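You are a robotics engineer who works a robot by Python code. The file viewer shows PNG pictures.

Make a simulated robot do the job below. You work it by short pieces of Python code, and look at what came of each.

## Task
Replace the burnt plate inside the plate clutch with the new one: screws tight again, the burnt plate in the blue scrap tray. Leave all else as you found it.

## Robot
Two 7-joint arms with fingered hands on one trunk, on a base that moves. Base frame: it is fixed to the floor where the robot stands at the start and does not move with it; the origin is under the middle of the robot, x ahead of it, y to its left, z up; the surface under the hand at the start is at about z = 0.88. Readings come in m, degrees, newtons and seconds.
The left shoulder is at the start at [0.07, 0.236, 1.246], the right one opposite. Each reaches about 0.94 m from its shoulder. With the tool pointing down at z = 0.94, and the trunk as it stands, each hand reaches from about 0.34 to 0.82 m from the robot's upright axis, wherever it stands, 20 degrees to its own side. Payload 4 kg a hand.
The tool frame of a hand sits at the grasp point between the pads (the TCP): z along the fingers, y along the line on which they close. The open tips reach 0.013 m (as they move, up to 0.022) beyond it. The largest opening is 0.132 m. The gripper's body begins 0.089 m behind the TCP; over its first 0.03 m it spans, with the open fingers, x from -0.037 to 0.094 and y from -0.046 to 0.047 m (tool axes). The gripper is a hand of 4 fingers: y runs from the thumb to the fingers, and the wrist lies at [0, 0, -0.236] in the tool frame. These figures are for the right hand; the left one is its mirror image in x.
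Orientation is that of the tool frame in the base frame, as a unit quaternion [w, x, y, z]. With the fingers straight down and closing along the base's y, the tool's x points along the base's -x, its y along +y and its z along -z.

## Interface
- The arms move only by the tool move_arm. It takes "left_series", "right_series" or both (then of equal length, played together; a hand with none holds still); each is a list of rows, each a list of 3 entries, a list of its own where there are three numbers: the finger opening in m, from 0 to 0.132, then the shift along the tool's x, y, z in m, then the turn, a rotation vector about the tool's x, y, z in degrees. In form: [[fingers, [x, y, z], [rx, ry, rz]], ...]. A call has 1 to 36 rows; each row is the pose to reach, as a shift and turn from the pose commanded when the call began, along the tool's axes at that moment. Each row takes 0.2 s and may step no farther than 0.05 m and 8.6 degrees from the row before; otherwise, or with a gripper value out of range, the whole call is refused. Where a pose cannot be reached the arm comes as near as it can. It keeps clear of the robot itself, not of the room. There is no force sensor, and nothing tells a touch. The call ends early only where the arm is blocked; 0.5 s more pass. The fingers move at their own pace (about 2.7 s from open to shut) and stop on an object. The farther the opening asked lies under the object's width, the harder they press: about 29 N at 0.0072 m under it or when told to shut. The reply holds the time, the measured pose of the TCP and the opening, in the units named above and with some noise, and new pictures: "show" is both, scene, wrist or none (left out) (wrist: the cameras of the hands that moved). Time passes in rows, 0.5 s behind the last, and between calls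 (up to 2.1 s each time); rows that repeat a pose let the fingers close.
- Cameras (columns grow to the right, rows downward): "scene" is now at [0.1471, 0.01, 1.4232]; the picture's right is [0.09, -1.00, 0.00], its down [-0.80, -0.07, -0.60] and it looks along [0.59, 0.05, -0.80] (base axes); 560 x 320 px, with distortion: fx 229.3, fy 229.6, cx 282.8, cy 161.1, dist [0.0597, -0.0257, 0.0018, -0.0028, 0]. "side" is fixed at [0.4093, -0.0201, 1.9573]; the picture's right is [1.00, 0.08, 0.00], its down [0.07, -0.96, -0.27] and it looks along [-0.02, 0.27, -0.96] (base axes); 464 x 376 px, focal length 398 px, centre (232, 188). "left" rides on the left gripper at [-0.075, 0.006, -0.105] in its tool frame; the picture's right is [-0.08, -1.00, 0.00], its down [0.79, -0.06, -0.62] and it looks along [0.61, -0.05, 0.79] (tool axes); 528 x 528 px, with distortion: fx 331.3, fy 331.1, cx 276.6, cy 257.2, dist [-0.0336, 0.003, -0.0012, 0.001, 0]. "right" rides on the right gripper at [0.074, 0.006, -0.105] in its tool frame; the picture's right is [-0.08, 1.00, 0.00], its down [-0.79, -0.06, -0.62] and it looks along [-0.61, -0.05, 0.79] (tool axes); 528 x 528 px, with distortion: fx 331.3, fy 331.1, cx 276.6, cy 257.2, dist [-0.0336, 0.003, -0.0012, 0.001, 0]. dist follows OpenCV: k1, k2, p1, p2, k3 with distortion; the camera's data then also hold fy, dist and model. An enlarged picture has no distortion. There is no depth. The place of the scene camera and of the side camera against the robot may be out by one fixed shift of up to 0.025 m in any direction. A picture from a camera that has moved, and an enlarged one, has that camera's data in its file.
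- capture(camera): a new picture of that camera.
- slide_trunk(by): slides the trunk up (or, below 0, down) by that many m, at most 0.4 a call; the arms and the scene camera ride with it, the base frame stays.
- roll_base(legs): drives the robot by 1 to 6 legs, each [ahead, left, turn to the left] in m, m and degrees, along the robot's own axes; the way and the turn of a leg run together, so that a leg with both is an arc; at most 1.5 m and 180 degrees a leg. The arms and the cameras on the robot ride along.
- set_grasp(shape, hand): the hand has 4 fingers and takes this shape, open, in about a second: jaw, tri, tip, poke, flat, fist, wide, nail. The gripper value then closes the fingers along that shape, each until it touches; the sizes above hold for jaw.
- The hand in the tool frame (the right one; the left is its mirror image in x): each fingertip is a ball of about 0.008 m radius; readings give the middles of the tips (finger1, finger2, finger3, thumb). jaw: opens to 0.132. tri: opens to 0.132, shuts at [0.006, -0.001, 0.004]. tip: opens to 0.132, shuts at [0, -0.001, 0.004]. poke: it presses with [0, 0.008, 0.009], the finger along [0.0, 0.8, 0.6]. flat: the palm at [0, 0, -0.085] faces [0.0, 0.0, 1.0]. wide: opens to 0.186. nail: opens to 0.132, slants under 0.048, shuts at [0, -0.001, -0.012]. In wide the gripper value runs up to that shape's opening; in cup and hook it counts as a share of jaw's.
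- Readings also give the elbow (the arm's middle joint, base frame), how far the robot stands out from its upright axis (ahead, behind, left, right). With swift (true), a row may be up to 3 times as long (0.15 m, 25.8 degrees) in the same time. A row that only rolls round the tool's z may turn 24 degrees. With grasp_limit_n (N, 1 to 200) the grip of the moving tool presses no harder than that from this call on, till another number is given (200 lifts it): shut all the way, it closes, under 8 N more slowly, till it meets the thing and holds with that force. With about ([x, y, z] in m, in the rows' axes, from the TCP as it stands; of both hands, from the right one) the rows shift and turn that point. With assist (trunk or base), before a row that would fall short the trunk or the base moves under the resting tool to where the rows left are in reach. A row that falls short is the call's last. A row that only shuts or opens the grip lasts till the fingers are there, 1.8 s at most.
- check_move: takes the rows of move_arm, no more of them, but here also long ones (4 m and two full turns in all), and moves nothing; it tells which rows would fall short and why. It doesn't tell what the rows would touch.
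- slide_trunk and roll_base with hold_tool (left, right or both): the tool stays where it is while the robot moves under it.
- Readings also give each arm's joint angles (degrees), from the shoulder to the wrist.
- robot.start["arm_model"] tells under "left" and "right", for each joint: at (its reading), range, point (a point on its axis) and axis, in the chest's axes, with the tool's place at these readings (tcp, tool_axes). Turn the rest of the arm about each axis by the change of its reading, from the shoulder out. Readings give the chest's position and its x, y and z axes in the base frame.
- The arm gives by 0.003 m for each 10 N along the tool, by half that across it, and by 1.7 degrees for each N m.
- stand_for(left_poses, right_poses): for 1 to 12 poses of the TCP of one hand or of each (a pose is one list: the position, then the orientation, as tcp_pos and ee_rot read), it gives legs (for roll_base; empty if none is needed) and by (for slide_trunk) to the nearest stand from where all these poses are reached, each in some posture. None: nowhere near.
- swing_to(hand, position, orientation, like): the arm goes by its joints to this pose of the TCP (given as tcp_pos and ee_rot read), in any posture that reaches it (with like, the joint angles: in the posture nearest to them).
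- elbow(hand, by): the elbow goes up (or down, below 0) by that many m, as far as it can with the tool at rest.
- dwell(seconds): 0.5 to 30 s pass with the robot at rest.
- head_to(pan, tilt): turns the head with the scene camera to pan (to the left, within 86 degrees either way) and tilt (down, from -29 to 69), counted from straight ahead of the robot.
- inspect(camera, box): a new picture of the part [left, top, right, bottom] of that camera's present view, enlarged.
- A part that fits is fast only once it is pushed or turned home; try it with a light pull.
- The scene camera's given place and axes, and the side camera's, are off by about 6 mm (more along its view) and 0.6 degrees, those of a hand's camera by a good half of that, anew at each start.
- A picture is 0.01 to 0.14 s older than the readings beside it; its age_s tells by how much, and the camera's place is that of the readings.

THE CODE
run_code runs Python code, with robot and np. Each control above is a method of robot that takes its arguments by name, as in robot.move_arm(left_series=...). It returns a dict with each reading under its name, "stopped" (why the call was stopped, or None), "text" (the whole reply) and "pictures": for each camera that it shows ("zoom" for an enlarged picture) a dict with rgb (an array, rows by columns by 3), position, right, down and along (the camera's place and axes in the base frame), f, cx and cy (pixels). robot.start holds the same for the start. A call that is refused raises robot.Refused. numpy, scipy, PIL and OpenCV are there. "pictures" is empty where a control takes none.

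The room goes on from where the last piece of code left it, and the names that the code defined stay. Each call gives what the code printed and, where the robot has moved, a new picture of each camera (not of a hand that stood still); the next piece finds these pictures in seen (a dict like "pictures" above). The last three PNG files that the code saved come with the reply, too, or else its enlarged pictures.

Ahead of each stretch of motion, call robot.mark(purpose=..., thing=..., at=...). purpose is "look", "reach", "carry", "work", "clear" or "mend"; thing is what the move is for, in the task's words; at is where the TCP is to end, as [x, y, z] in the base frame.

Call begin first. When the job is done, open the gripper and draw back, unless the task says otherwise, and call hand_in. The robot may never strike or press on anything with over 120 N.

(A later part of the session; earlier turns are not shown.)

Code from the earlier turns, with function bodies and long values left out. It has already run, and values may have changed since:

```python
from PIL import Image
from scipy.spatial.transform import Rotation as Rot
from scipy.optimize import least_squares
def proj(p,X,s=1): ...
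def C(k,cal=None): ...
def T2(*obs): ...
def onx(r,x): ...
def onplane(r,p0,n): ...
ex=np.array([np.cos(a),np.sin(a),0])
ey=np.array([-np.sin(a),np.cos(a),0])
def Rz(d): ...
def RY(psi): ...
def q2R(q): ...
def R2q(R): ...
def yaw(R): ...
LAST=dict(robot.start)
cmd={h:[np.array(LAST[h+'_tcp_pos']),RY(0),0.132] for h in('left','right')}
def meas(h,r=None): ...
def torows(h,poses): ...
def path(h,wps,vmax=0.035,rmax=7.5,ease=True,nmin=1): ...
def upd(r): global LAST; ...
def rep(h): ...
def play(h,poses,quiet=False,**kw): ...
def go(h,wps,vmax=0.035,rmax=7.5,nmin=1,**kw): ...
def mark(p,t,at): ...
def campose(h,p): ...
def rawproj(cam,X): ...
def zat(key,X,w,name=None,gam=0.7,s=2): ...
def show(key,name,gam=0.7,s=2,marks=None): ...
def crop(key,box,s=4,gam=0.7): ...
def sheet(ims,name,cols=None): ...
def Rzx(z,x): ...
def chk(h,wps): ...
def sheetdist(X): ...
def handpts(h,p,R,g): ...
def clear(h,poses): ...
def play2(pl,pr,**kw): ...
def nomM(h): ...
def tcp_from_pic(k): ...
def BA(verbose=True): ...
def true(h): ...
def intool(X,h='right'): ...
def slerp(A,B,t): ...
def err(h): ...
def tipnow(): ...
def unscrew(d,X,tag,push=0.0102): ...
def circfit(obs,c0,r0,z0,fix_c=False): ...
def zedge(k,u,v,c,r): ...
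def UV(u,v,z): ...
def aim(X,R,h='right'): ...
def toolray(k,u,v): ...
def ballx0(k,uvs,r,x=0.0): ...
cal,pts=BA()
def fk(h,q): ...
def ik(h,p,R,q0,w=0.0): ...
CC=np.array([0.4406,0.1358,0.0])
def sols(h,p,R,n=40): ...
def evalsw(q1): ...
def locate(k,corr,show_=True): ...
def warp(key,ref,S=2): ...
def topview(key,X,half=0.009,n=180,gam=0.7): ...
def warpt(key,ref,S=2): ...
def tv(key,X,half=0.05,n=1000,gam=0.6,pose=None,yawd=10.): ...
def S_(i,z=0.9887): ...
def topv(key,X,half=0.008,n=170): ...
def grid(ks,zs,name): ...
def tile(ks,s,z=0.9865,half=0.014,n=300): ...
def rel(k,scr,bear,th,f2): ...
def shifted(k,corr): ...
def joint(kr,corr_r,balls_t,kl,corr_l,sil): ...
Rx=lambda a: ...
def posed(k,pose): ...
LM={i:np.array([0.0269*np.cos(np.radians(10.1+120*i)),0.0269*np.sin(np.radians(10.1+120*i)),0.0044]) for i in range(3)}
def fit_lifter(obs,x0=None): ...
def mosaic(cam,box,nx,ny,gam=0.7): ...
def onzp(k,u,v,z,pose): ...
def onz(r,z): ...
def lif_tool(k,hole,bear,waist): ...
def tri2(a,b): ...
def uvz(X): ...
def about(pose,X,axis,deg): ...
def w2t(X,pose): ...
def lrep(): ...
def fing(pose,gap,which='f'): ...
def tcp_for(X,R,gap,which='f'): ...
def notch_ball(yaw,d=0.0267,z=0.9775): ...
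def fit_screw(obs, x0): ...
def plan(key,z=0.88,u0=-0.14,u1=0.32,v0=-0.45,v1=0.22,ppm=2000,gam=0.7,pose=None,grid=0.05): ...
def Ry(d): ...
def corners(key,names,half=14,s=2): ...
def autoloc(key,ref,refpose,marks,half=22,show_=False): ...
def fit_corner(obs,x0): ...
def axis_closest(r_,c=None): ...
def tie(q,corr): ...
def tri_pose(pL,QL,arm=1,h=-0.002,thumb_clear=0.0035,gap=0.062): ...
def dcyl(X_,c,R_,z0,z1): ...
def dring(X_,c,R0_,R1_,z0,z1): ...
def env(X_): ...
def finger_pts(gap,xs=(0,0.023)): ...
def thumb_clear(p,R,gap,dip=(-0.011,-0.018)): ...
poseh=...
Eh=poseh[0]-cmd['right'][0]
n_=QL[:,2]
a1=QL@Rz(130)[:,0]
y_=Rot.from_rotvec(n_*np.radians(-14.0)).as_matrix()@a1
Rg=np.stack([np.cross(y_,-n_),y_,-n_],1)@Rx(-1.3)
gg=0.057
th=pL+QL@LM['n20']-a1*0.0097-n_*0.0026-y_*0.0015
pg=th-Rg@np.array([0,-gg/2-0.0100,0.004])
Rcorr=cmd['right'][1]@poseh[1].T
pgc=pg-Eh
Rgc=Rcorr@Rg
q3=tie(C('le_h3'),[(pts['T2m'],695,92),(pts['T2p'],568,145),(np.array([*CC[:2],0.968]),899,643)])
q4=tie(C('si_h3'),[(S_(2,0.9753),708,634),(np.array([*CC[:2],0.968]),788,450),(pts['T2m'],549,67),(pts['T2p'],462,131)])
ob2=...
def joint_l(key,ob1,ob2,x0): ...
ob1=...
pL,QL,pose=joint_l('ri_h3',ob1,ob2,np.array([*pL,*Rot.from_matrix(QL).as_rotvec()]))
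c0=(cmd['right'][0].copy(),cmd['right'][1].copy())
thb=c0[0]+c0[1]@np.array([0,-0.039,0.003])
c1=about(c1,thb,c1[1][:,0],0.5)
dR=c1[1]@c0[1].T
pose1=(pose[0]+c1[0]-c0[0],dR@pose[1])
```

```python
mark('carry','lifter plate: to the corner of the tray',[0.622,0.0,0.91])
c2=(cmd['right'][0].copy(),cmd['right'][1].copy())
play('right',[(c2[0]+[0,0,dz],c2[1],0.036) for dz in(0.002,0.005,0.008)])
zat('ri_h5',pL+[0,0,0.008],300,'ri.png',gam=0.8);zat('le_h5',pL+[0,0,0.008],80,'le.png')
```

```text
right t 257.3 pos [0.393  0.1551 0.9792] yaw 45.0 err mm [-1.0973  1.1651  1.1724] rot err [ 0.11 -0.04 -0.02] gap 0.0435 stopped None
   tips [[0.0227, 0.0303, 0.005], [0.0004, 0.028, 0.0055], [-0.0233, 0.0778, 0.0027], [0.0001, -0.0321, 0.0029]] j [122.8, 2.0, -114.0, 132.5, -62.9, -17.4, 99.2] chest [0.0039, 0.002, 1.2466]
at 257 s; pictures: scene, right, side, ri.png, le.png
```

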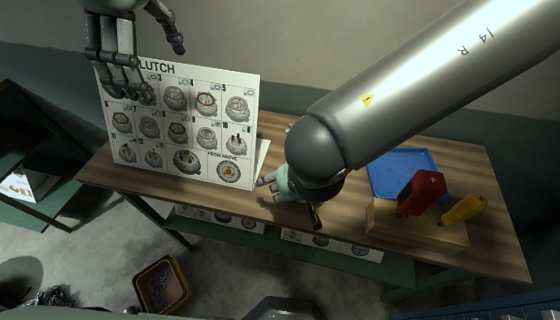

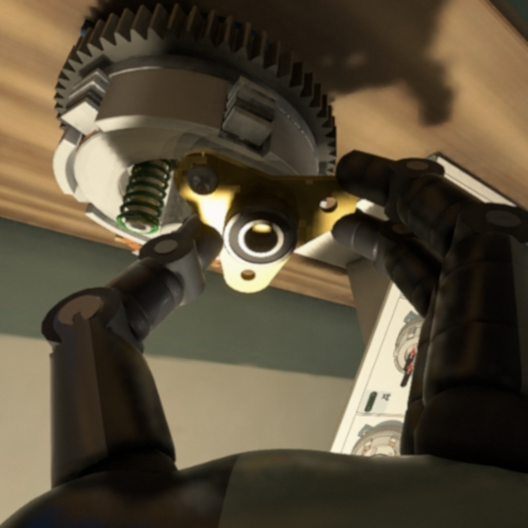

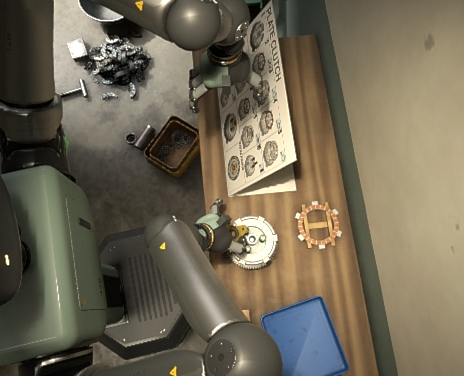

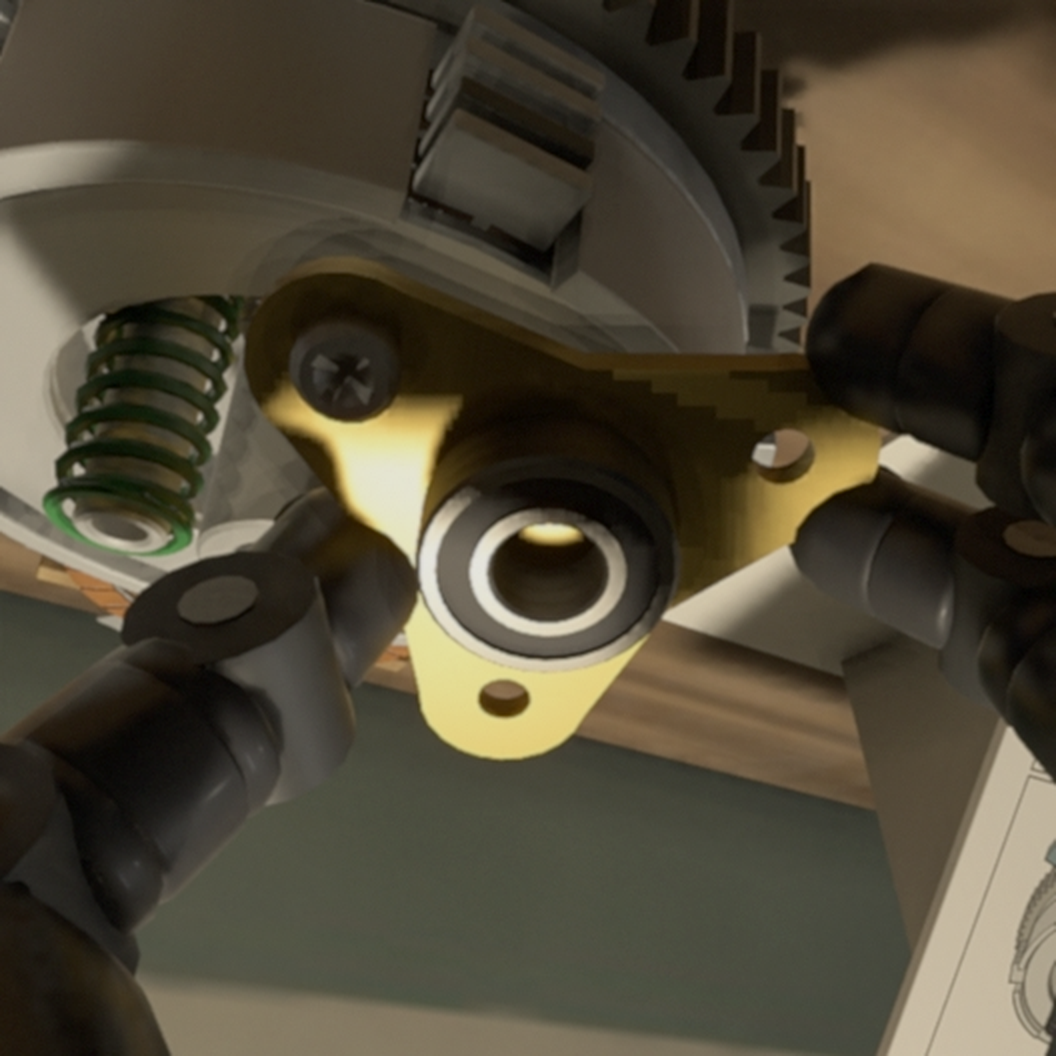

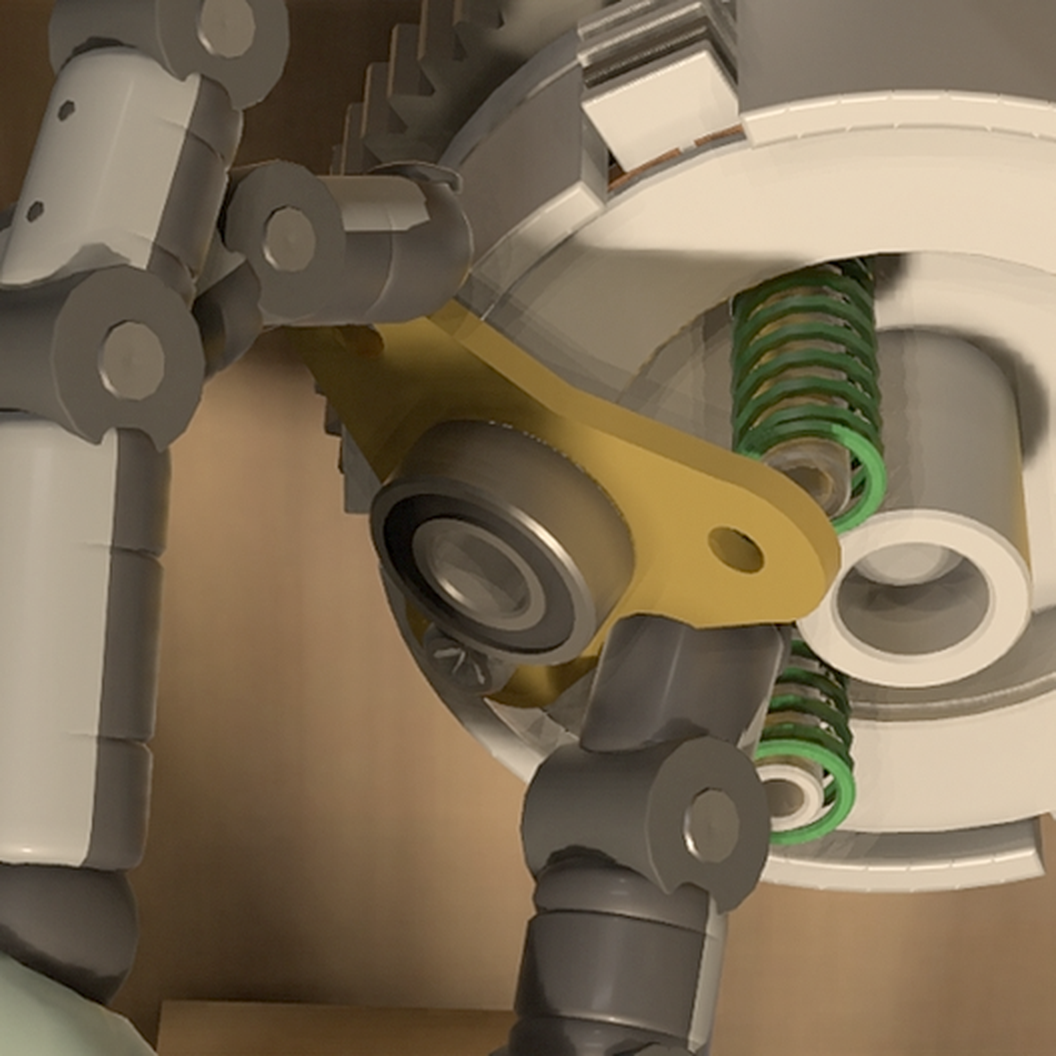

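```python
q3=tie(C('le_h5'),[(pts['T2m'],708,50),(pts['T2p'],581,102),(np.array([*CC[:2],0.968]),913,600),(S_(2,0.9753),782,797)])
ob2=[(q3,'b',479,572,.7),(q3,'h0',736,549,.7)]
ob1=[('b',548,572,1),('h0',504,698,1),('h1',783,455,1),('n12',584,368,.5),(S_(2,0.9753),122,527,.6),(pts['T3p'],451,108,.6),(pts['T3m'],595,165,.6)]
pL,QL,pose=joint_l('ri_h5',ob1,ob2,np.array([*(pL+[0,0,0.008]),*Rot.from_matrix(QL).as_rotvec()]));lrep();print('err',uvz(CC+pose[0]-cmd['right'][0]))
for n in('h0','h1','h2','b','n20'): print(n,np.round(w2t(pL+QL@LM[n],pose)*1000,1))
GL=(w2t(pL,pose),pose[1].T@QL)
def hand_for_lifter(p,Q,G=None):
    G=G or GL;R=Q@G[1].T;return p-R@G[0],R
TCn=np.array([0.629,0.0154,0.9035]);dg=Rz(68.1)[:,0]
Lp=TCn-dg*0.018+[0,0,0.004];Lq=Rz(68.1-130)
pp,Rpp=hand_for_lifter(Lp,Lq);print(pp,np.round(Rpp,2))
chk('right',[(np.array([0.45,0.13,1.02]),RY(25),0.036),(pp+[0,0,0.02],Rpp,0.036),(pp,Rpp,0.036)])
```

```text
tie mm [-0.   -0.44] [-1.  -1.4  0.4  0.2  0.7  3.6 -0.  -2.3]
[ 1.6  2.3  2.3  1.5  0.3 -0.2  0.2  0.2  2.6 -2.   0.4  0.  -1.9 -2.6  0.  -1.  -3.4  6.5  0.4  0.2 -0.1 -0.4]
[-43.4  16.9 974. ] [  9.8071 -27.8745  17.5647] tilt 29.43066319082872 normal uv -0.46634418330425814 -0.15481445248016096
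h0 [-21.1  24.1 987.3]
h1 [-61.7  35.4 967.5]
h2 [-47.3  -8.9 967.3]
b [-48.   15.3 982.7]
err [-1.  -0.5 -0.6]
h0 [-19.5 -14.9   1.4]
h1 [11.9 19.5  2.5]
h2 [ 26.  -24.9   0.2]
b [ 6.  -6.3 -8.6]
n20 [  2.2 -24.8   0.6]
[0.6311 0.0008 0.9093] [[-0.83  0.56  0.04]
 [ 0.56  0.83  0.03]
 [-0.02  0.05 -1.  ]]
every row is in reach
right fingertips at the last pose, as now bent (base frame): [[0.628, 0.039, 0.906], [0.645, 0.024, 0.906], [0.693, 0.052, 0.911], [0.612, -0.026, 0.905]]
at 257 s; pictures: scene, side
```

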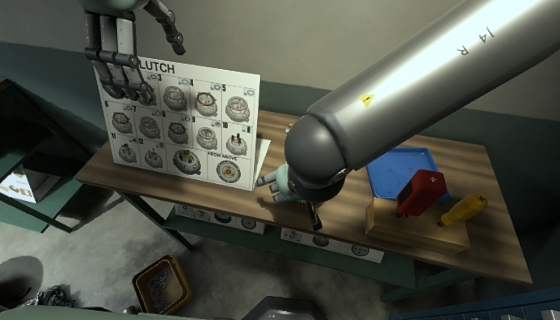

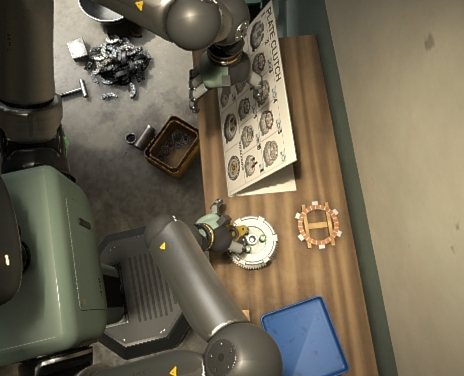

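```python
E=(-0.0020*ex-0.0010*ey+np.array([0,0,0.0004]))
c3=(cmd['right'][0].copy(),cmd['right'][1].copy())
def slerp(Ra,Rb,t): return Ra@Rot.from_rotvec(t*Rot.from_matrix(Ra.T@Rb).as_rotvec()).as_matrix()
go('right',[(c3[0]+[0.003,0,0.022],c3[1],0.036),(UV(-0.005,0.0,1.018),slerp(c3[1],Rpp,0.25),0.036),(UV(0.085,-0.085,1.005),slerp(c3[1],Rpp,0.65),0.036),(pp-E+[-0.005,0.005,0.045],Rpp,0.036),(pp-E+[0,0,0.014],Rpp,0.036)],vmax=0.022,rmax=6.5)
zat('ri_i1',Lp+[0,0,0.01],330,'ri.png',gam=0.8);zat('le_i1',Lp,80,'le.png');zat('sc_i1',Lp,60,'sc.png')
```

```text
right t 262.1 pos [0.63   0.0009 0.9237] yaw -34.2 err mm [-2.8951 -1.2573  0.8418] rot err [-0.19 -0.04  0.04] gap 0.0433 stopped None
   tips [[0.0228, 0.0289, 0.0061], [0.0004, 0.028, 0.0055], [-0.0233, 0.0778, 0.0027], [0.0001, -0.0321, 0.0029]] j [109.4, 27.7, -124.0, 88.7, -63.5, 15.5, 112.5] chest [0.0043, 0.0013, 1.2479]
at 262 s; pictures: scene, right, side, ri.png, le.png, sc.png
```

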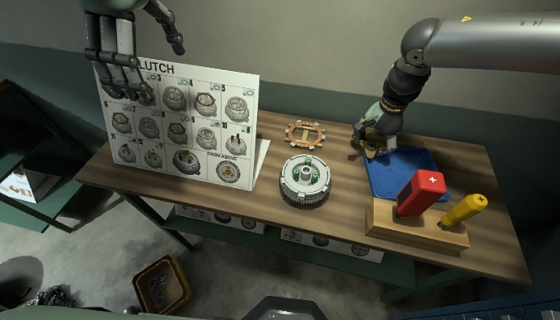

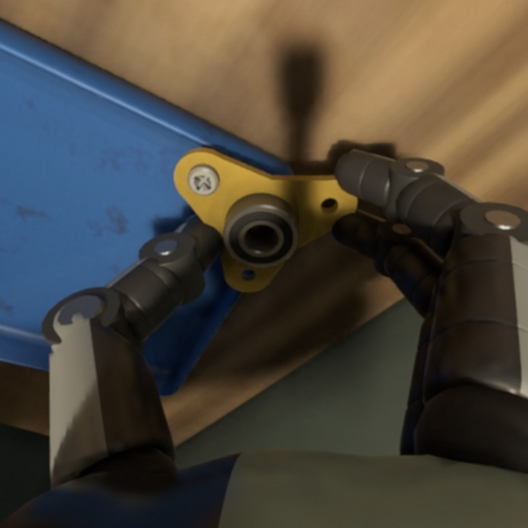

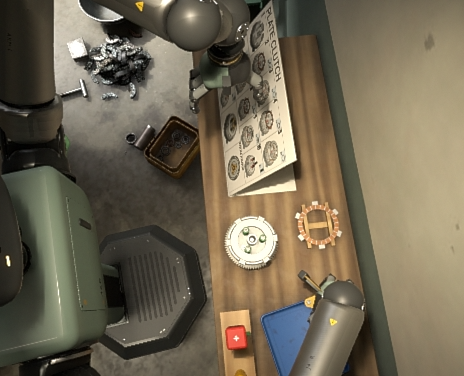

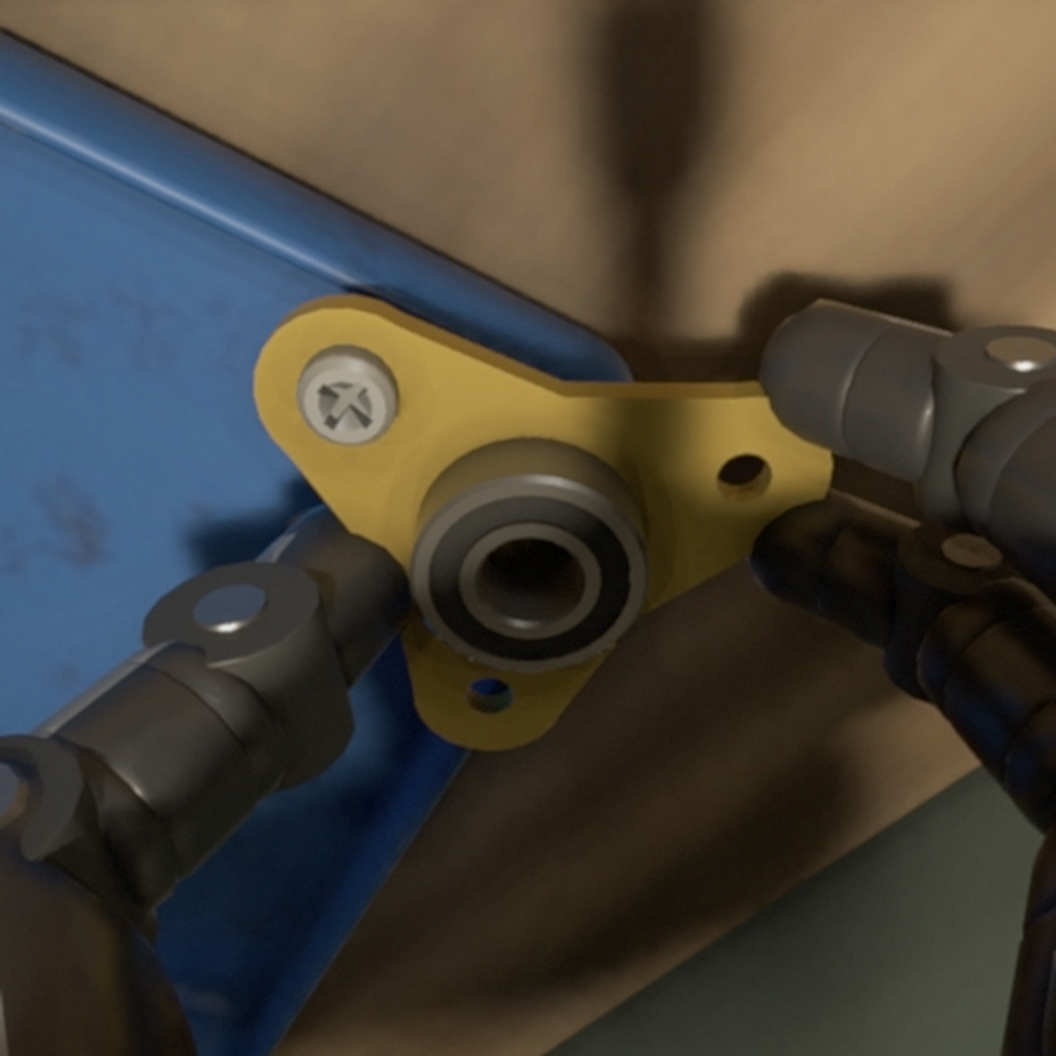

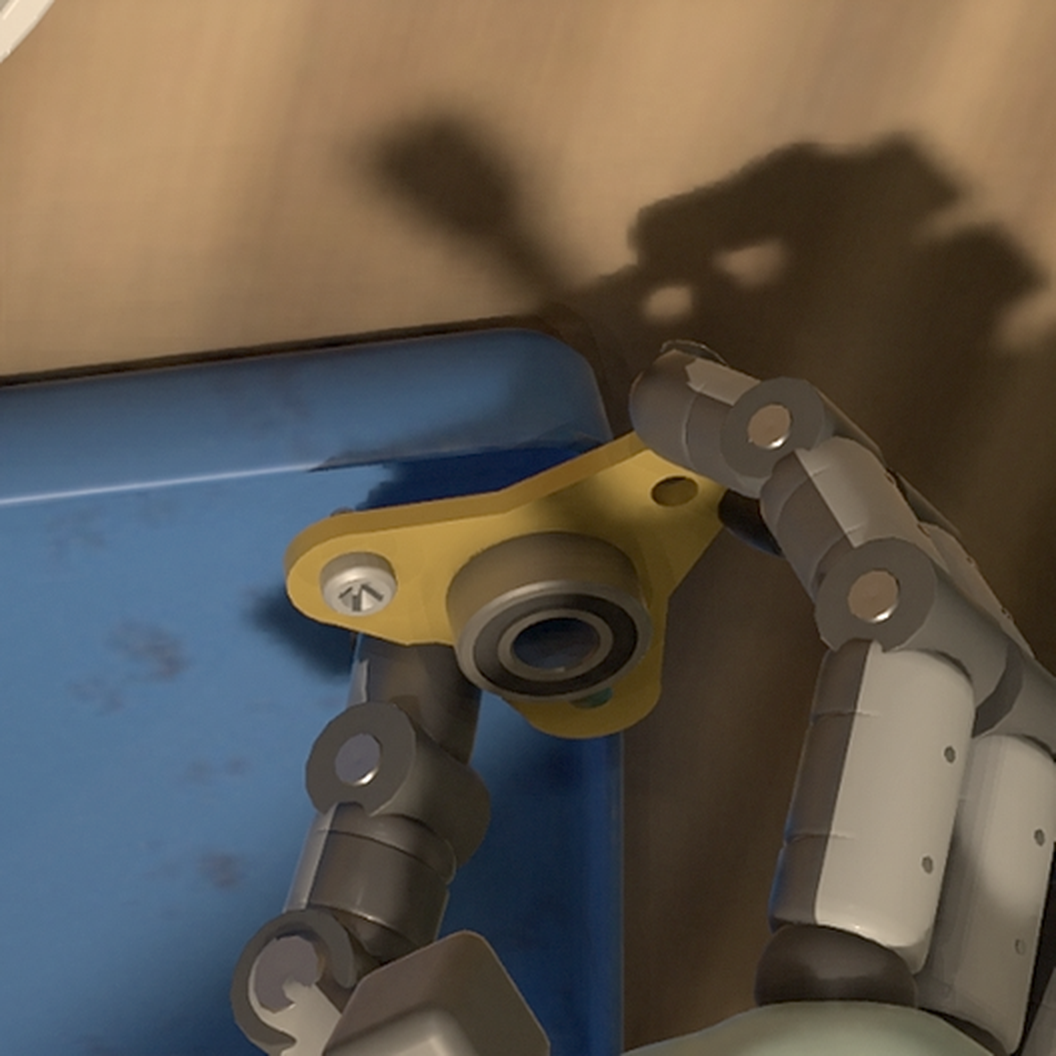

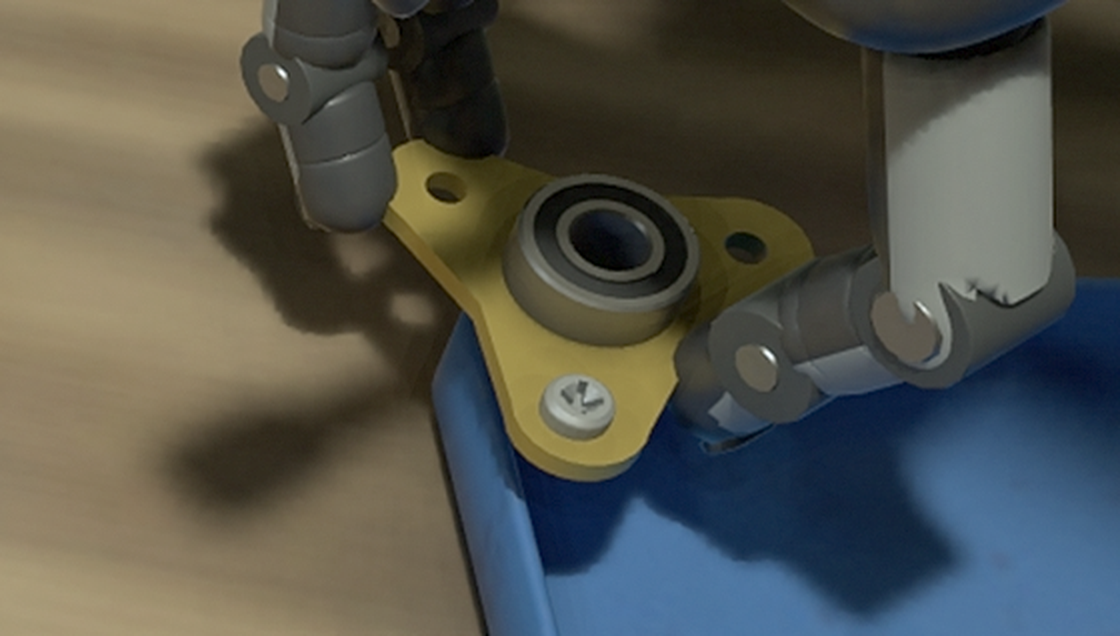

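```python
qr,ql,qs=C('ri_i1'),C('le_i1'),C('sc_i1')
obs=[(qr,'b',530,581,1),(qr,'h0',490,695,1),(qr,'h1',744,476,1),(qr,2,346,405,.5),(ql,'b',555,645,.7),(ql,'h1',675,491,.7),(ql,2,360,595,.4),(qs,'b',609,237,.7),(qs,'h1',446,187,.7),(qs,'h0',745,247,.7),(qs,2,580,399,.4)]
pL,QL=fit_lifter(obs,np.array([*Lp,0,0,np.radians(-62)]));print(pL,np.degrees(Rot.from_matrix(QL).as_rotvec()))
cobs=[(ql,'l',0,501,1),(ql,'l',310,468,1),(ql,'f',617,800,1),(ql,'f',617,1000,1),(qs,'l',538,620,1),(qs,'l',520,510,1),(qr,'l',10,115,1),(qr,'l',320,265,1),(qr,'f',440,785,1),(qr,'f',290,1010,1)]
xc=fit_corner(cobs,[0.63,0.013,0.905,23]);print(xc)
print('centre rel corner',Rz(xc[3]+45).T@(pL-xc[:3])*1000)
```

```text
res [-1.6 -1.7 -1.2 -1.  -4.3  3.7  2.   4.6 -2.8 -3.2 -1.4 -1.7  0.5 -0.3 -3.4 -0.8 -2.  -4.  -2.7 -3.7  0.4 -3.5]
[ 0.6219 -0.0013  0.9188] [  0.9345  -1.6494 -62.4965]
[-0.03 -0.2  -0.24 -0.58  0.57 -0.65 -0.06  0.28  0.4   0.45]
[ 0.6308  0.0166  0.903  22.5798]
centre rel corner [-19.9521   1.3535  15.7906]
at 262 s; pictures: none, as the robot has not moved
```

```python
c4=(cmd['right'][0].copy(),cmd['right'][1].copy())
d=Rz(xc[3]+45)@np.array([0.0025,-0.0013,-0.0120])
rows=[(c4[0]+d*[1,1,t],c4[1],0.036) for t in(0.35,0.7,0.9,1.0)]
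play('right',rows)
zat('ri_i2',Lp,330,'ri.png',gam=0.8);zat('le_i2',Lp,60,'le.png');zat('sc_i2',Lp,40,'sc.png')
```

```text
right t 263.1 pos [0.6338 0.0036 0.9107] yaw -34.2 err mm [-1.2503 -0.3725 -0.1582] rot err [-0.19 -0.04  0.04] gap 0.0433 stopped None
   tips [[0.0228, 0.0289, 0.0061], [0.0004, 0.028, 0.0055], [-0.0233, 0.0778, 0.0027], [0.0001, -0.0321, 0.0029]] j [107.9, 27.2, -124.2, 87.3, -62.8, 14.9, 112.0] chest [0.0043, 0.0013, 1.2479]
at 263 s; pictures: scene, right, side, ri.png, le.png, sc.png
```

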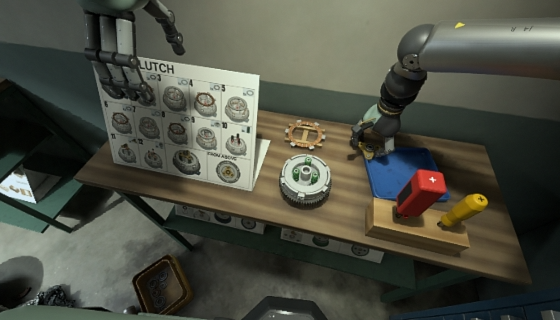

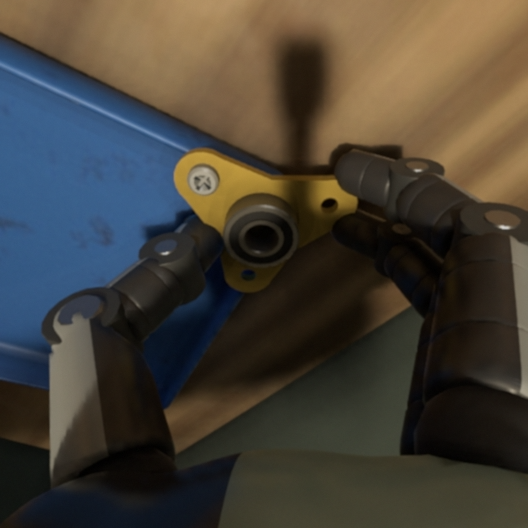

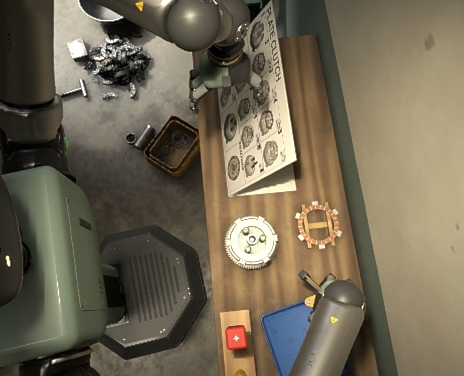

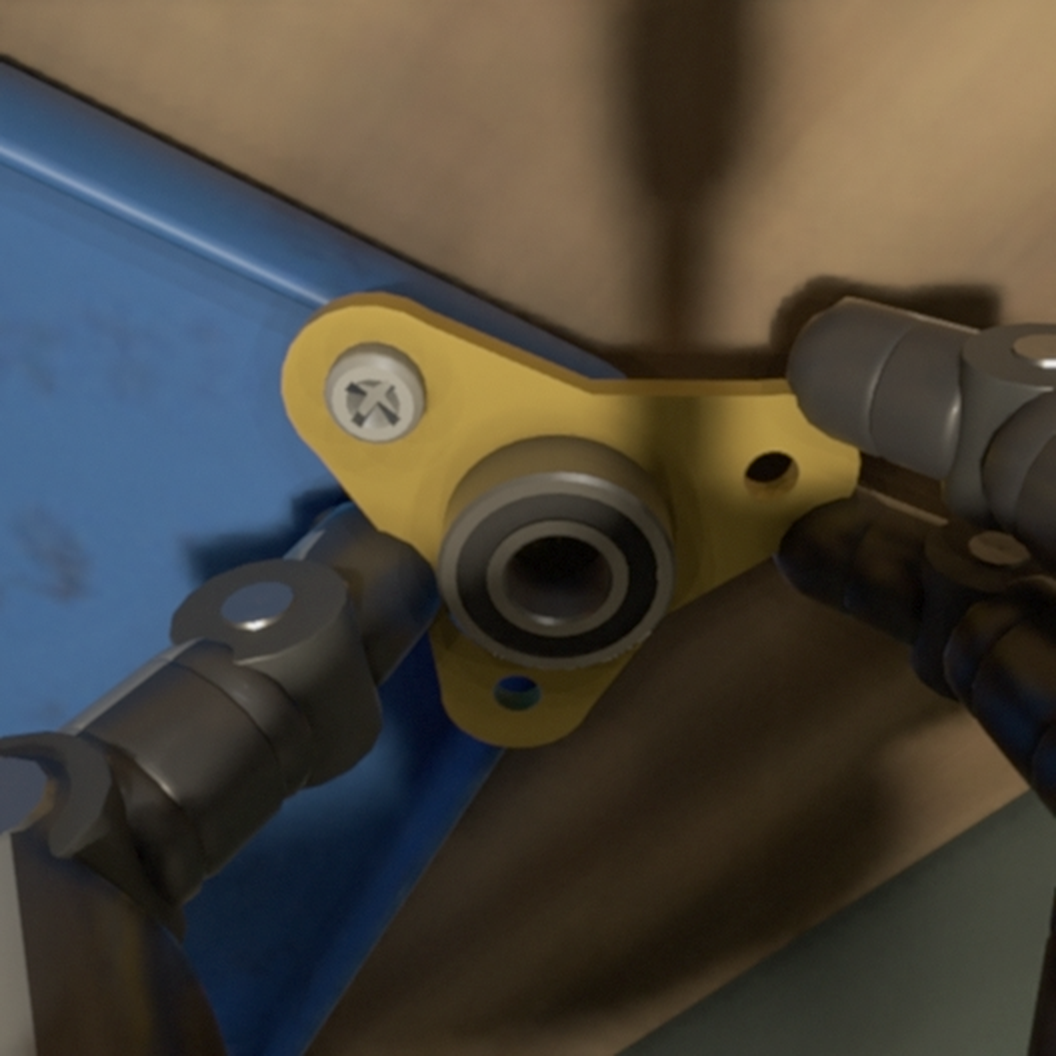

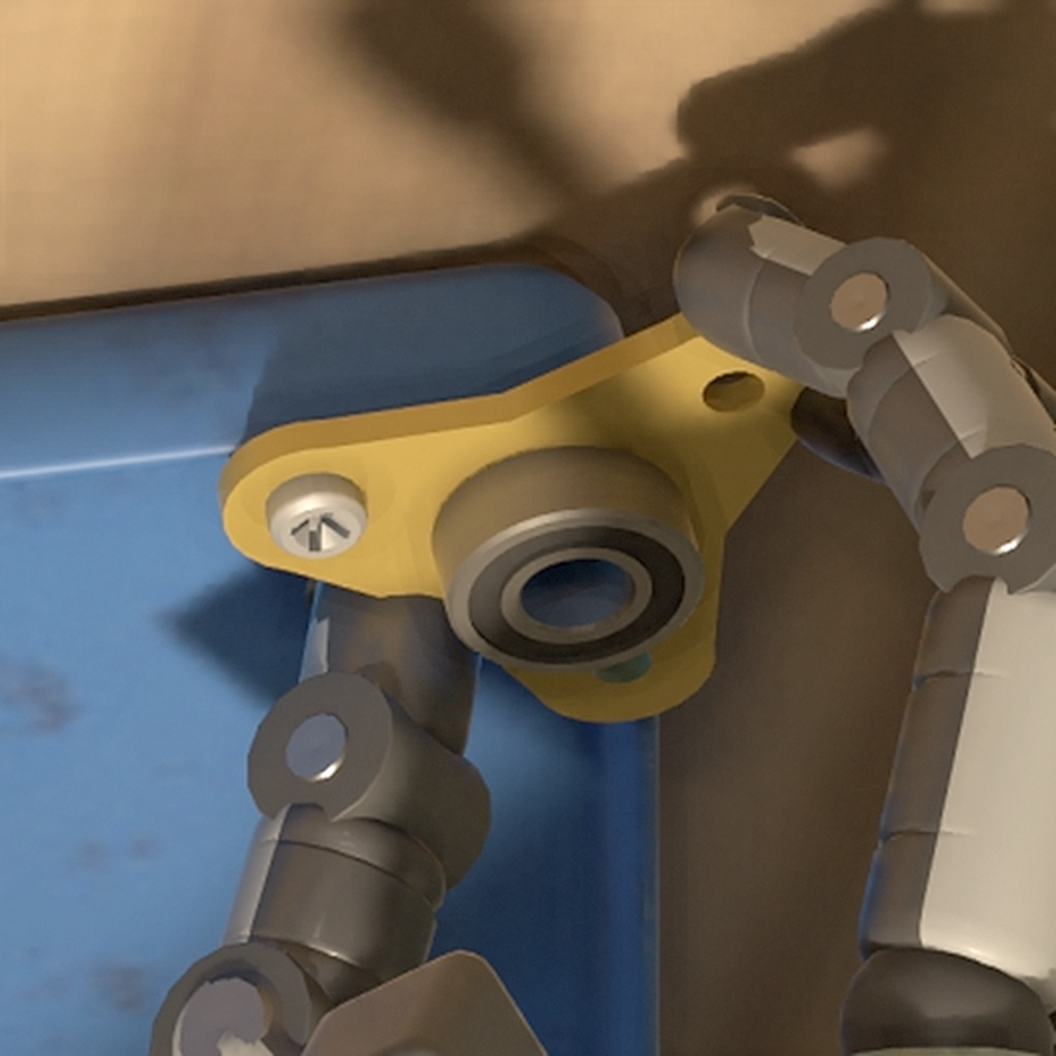

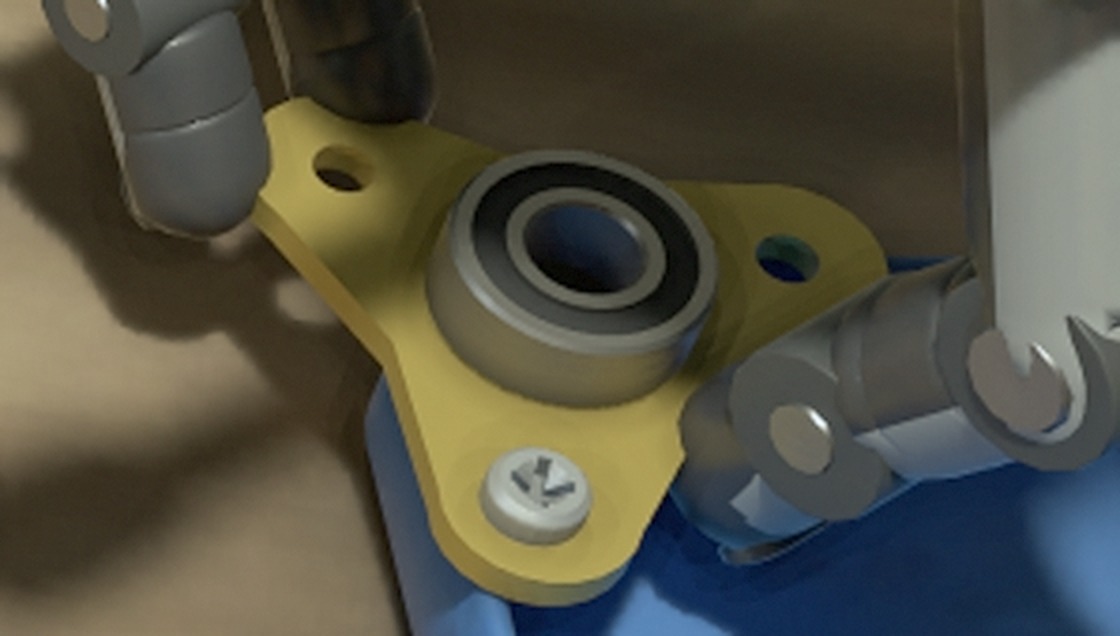

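```python
c5=(cmd['right'][0].copy(),cmd['right'][1].copy());PARKL=c5
mark('clear','lifter plate',c5[0]+[0,0,0.04])
play('right',[(c5[0],c5[1],g_) for g_ in(0.046,0.052,0.060,0.066)]+[(c5[0]+[0,0,0.002],c5[1],0.066)])
zat('ri_i3',Lp,330,'ri.png',gam=0.8);zat('le_i3',Lp,60,'le.png')
X=np.array([*CC[:2],0.955]);zat('sc_i3',X,70,'sc.png')
```

```text
right t 265.6 pos [0.6336 0.0036 0.9131] yaw -34.2 err mm [-1.4503 -0.3725  0.2418] rot err [-0.19 -0.04  0.04] gap 0.065 stopped None
   tips [[0.0231, 0.0415, 0.0056], [0.0002, 0.0409, 0.0054], [-0.0234, 0.0997, -0.0106], [-0.0002, -0.0419, 0.0038]] j [108.1, 27.2, -124.1, 87.4, -63.0, 15.1, 112.0] chest [0.0042, 0.0013, 1.2479]
at 266 s; pictures: scene, right, side, ri.png, le.png, sc.png
```

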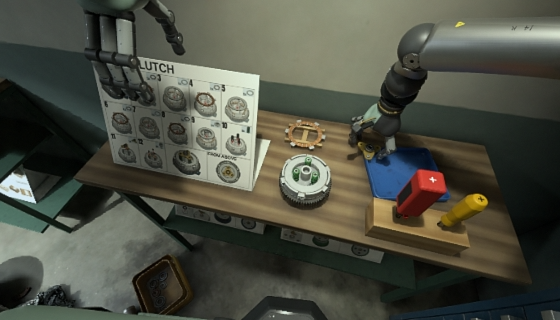

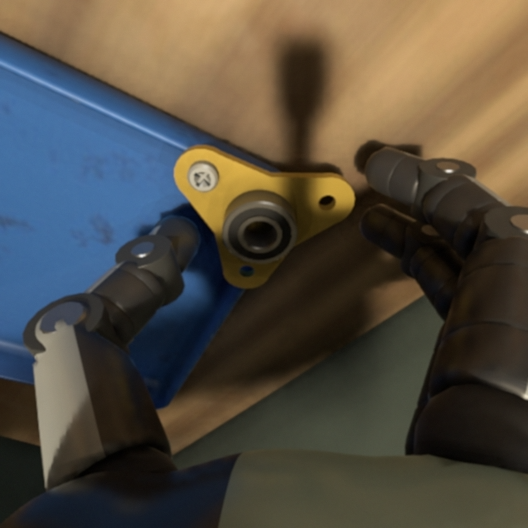

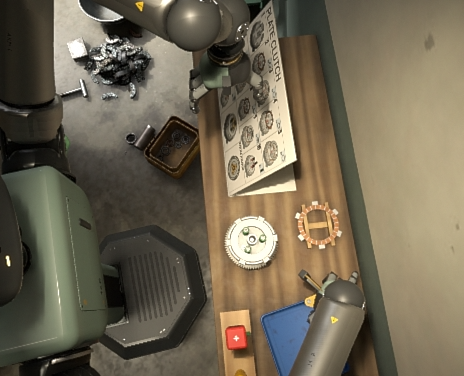

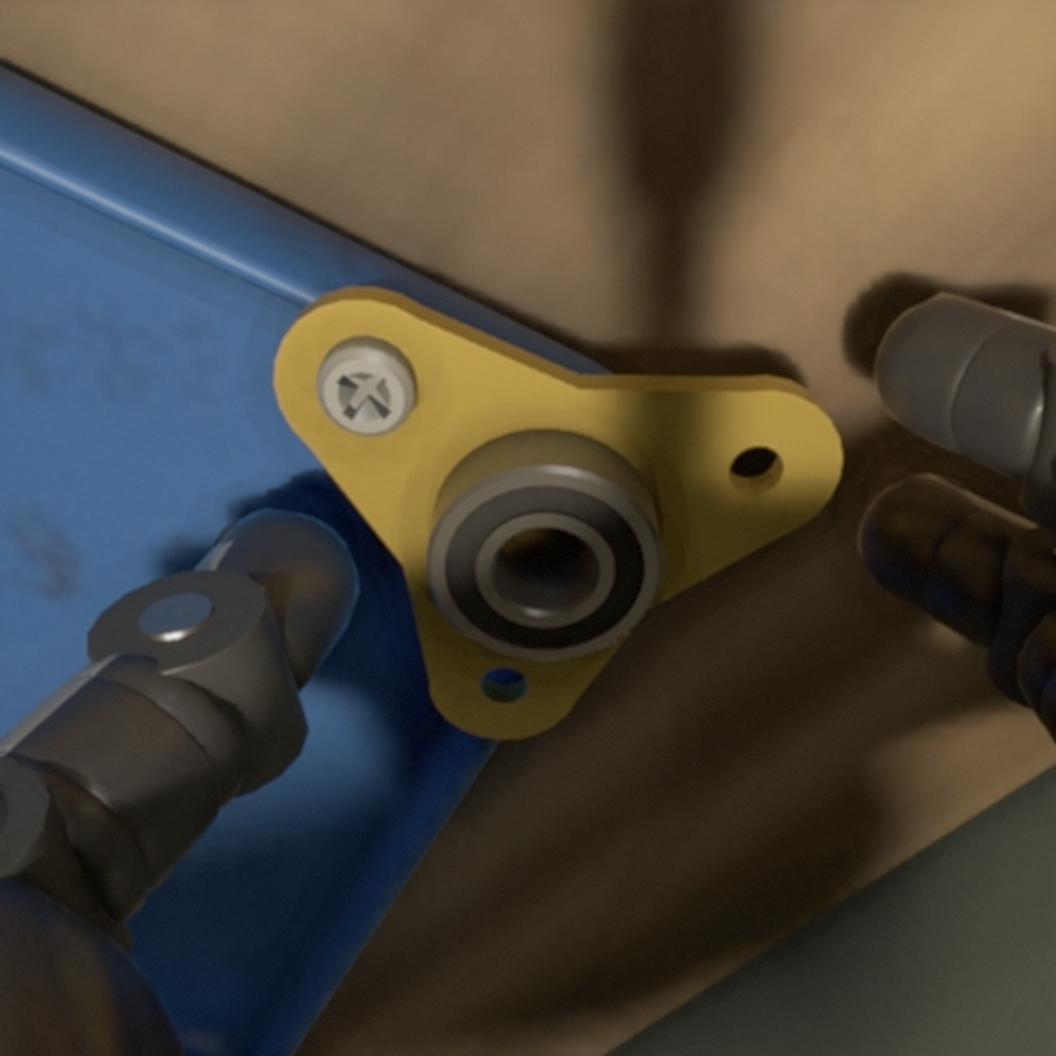

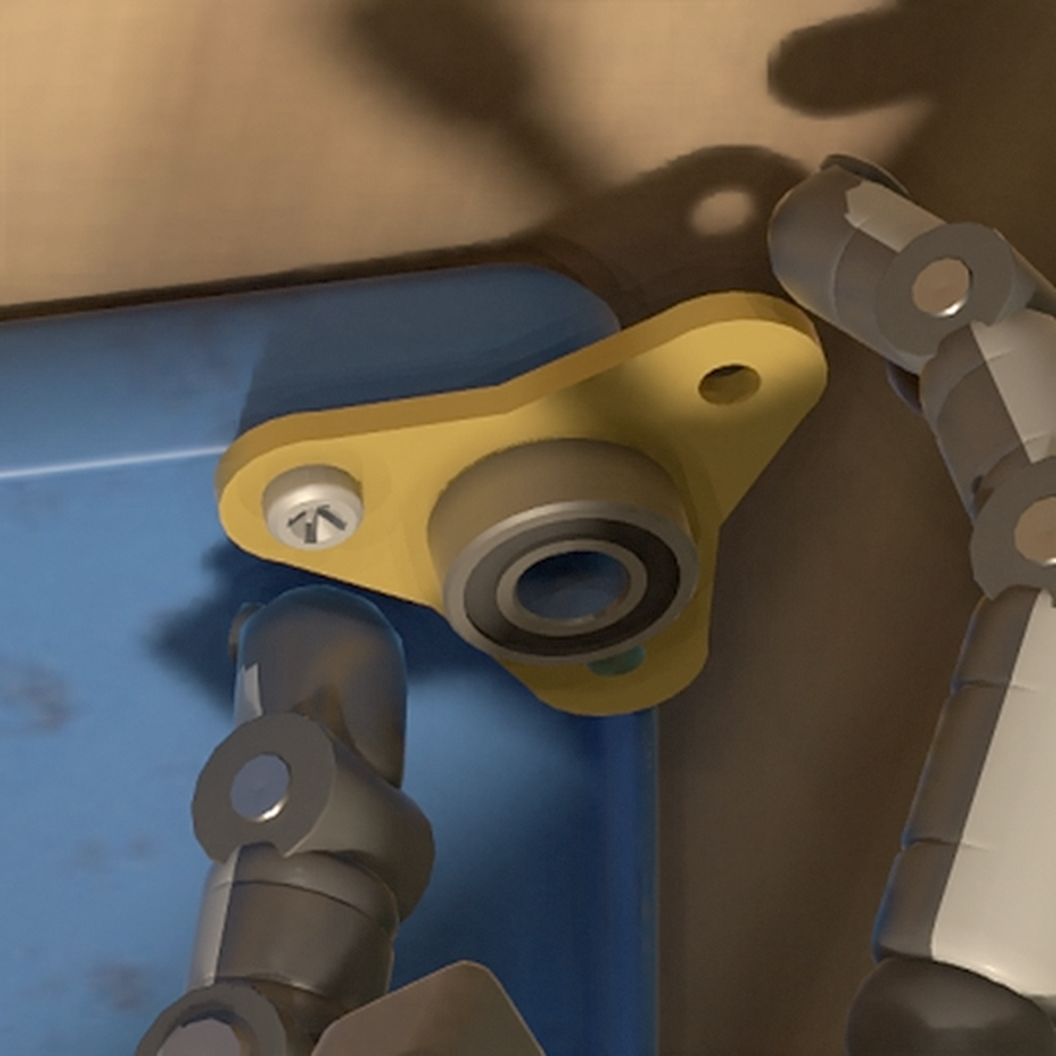

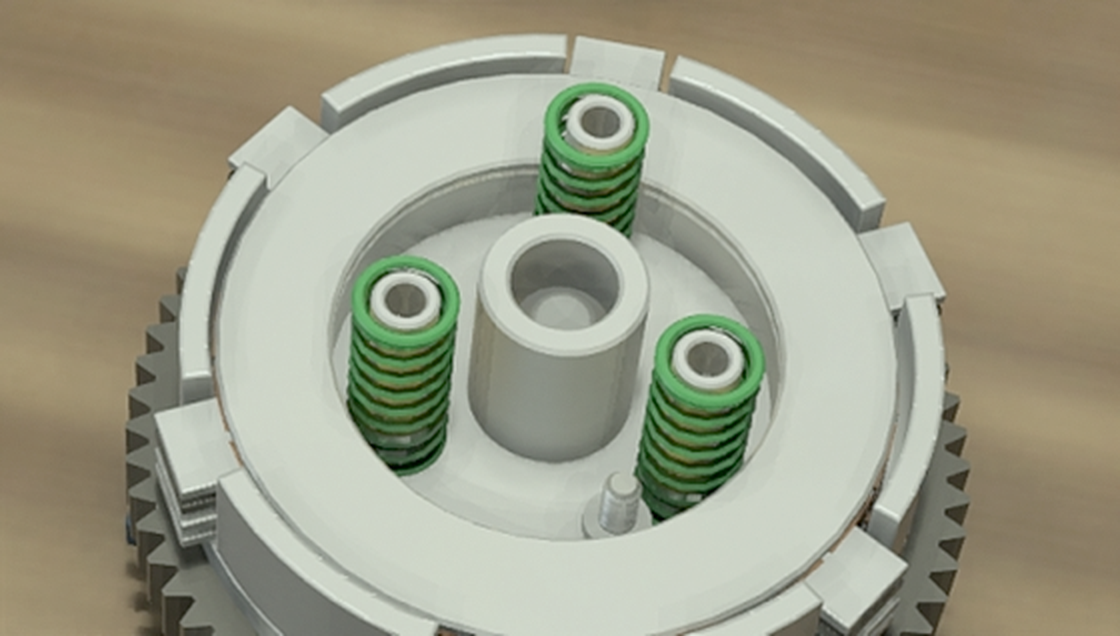

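```python
im,_=mosaic('scene',[105,75,260,195],2,2);Image.fromarray(im).resize((im.shape[1]*3//2,im.shape[0]*3//2),Image.LANCZOS).save('a.png');print(im.shape)
r=robot.capture(camera='left');Image.fromarray(r['pictures']['left']['rgb']).resize((1056,1056),Image.LANCZOS).save('b.png')
zat('le_i4',np.array([*CC[:2],0.95]),130,'le.png')
```

```text
(636, 1120, 3)
at 266 s; pictures: a.png, b.png, le.png
```

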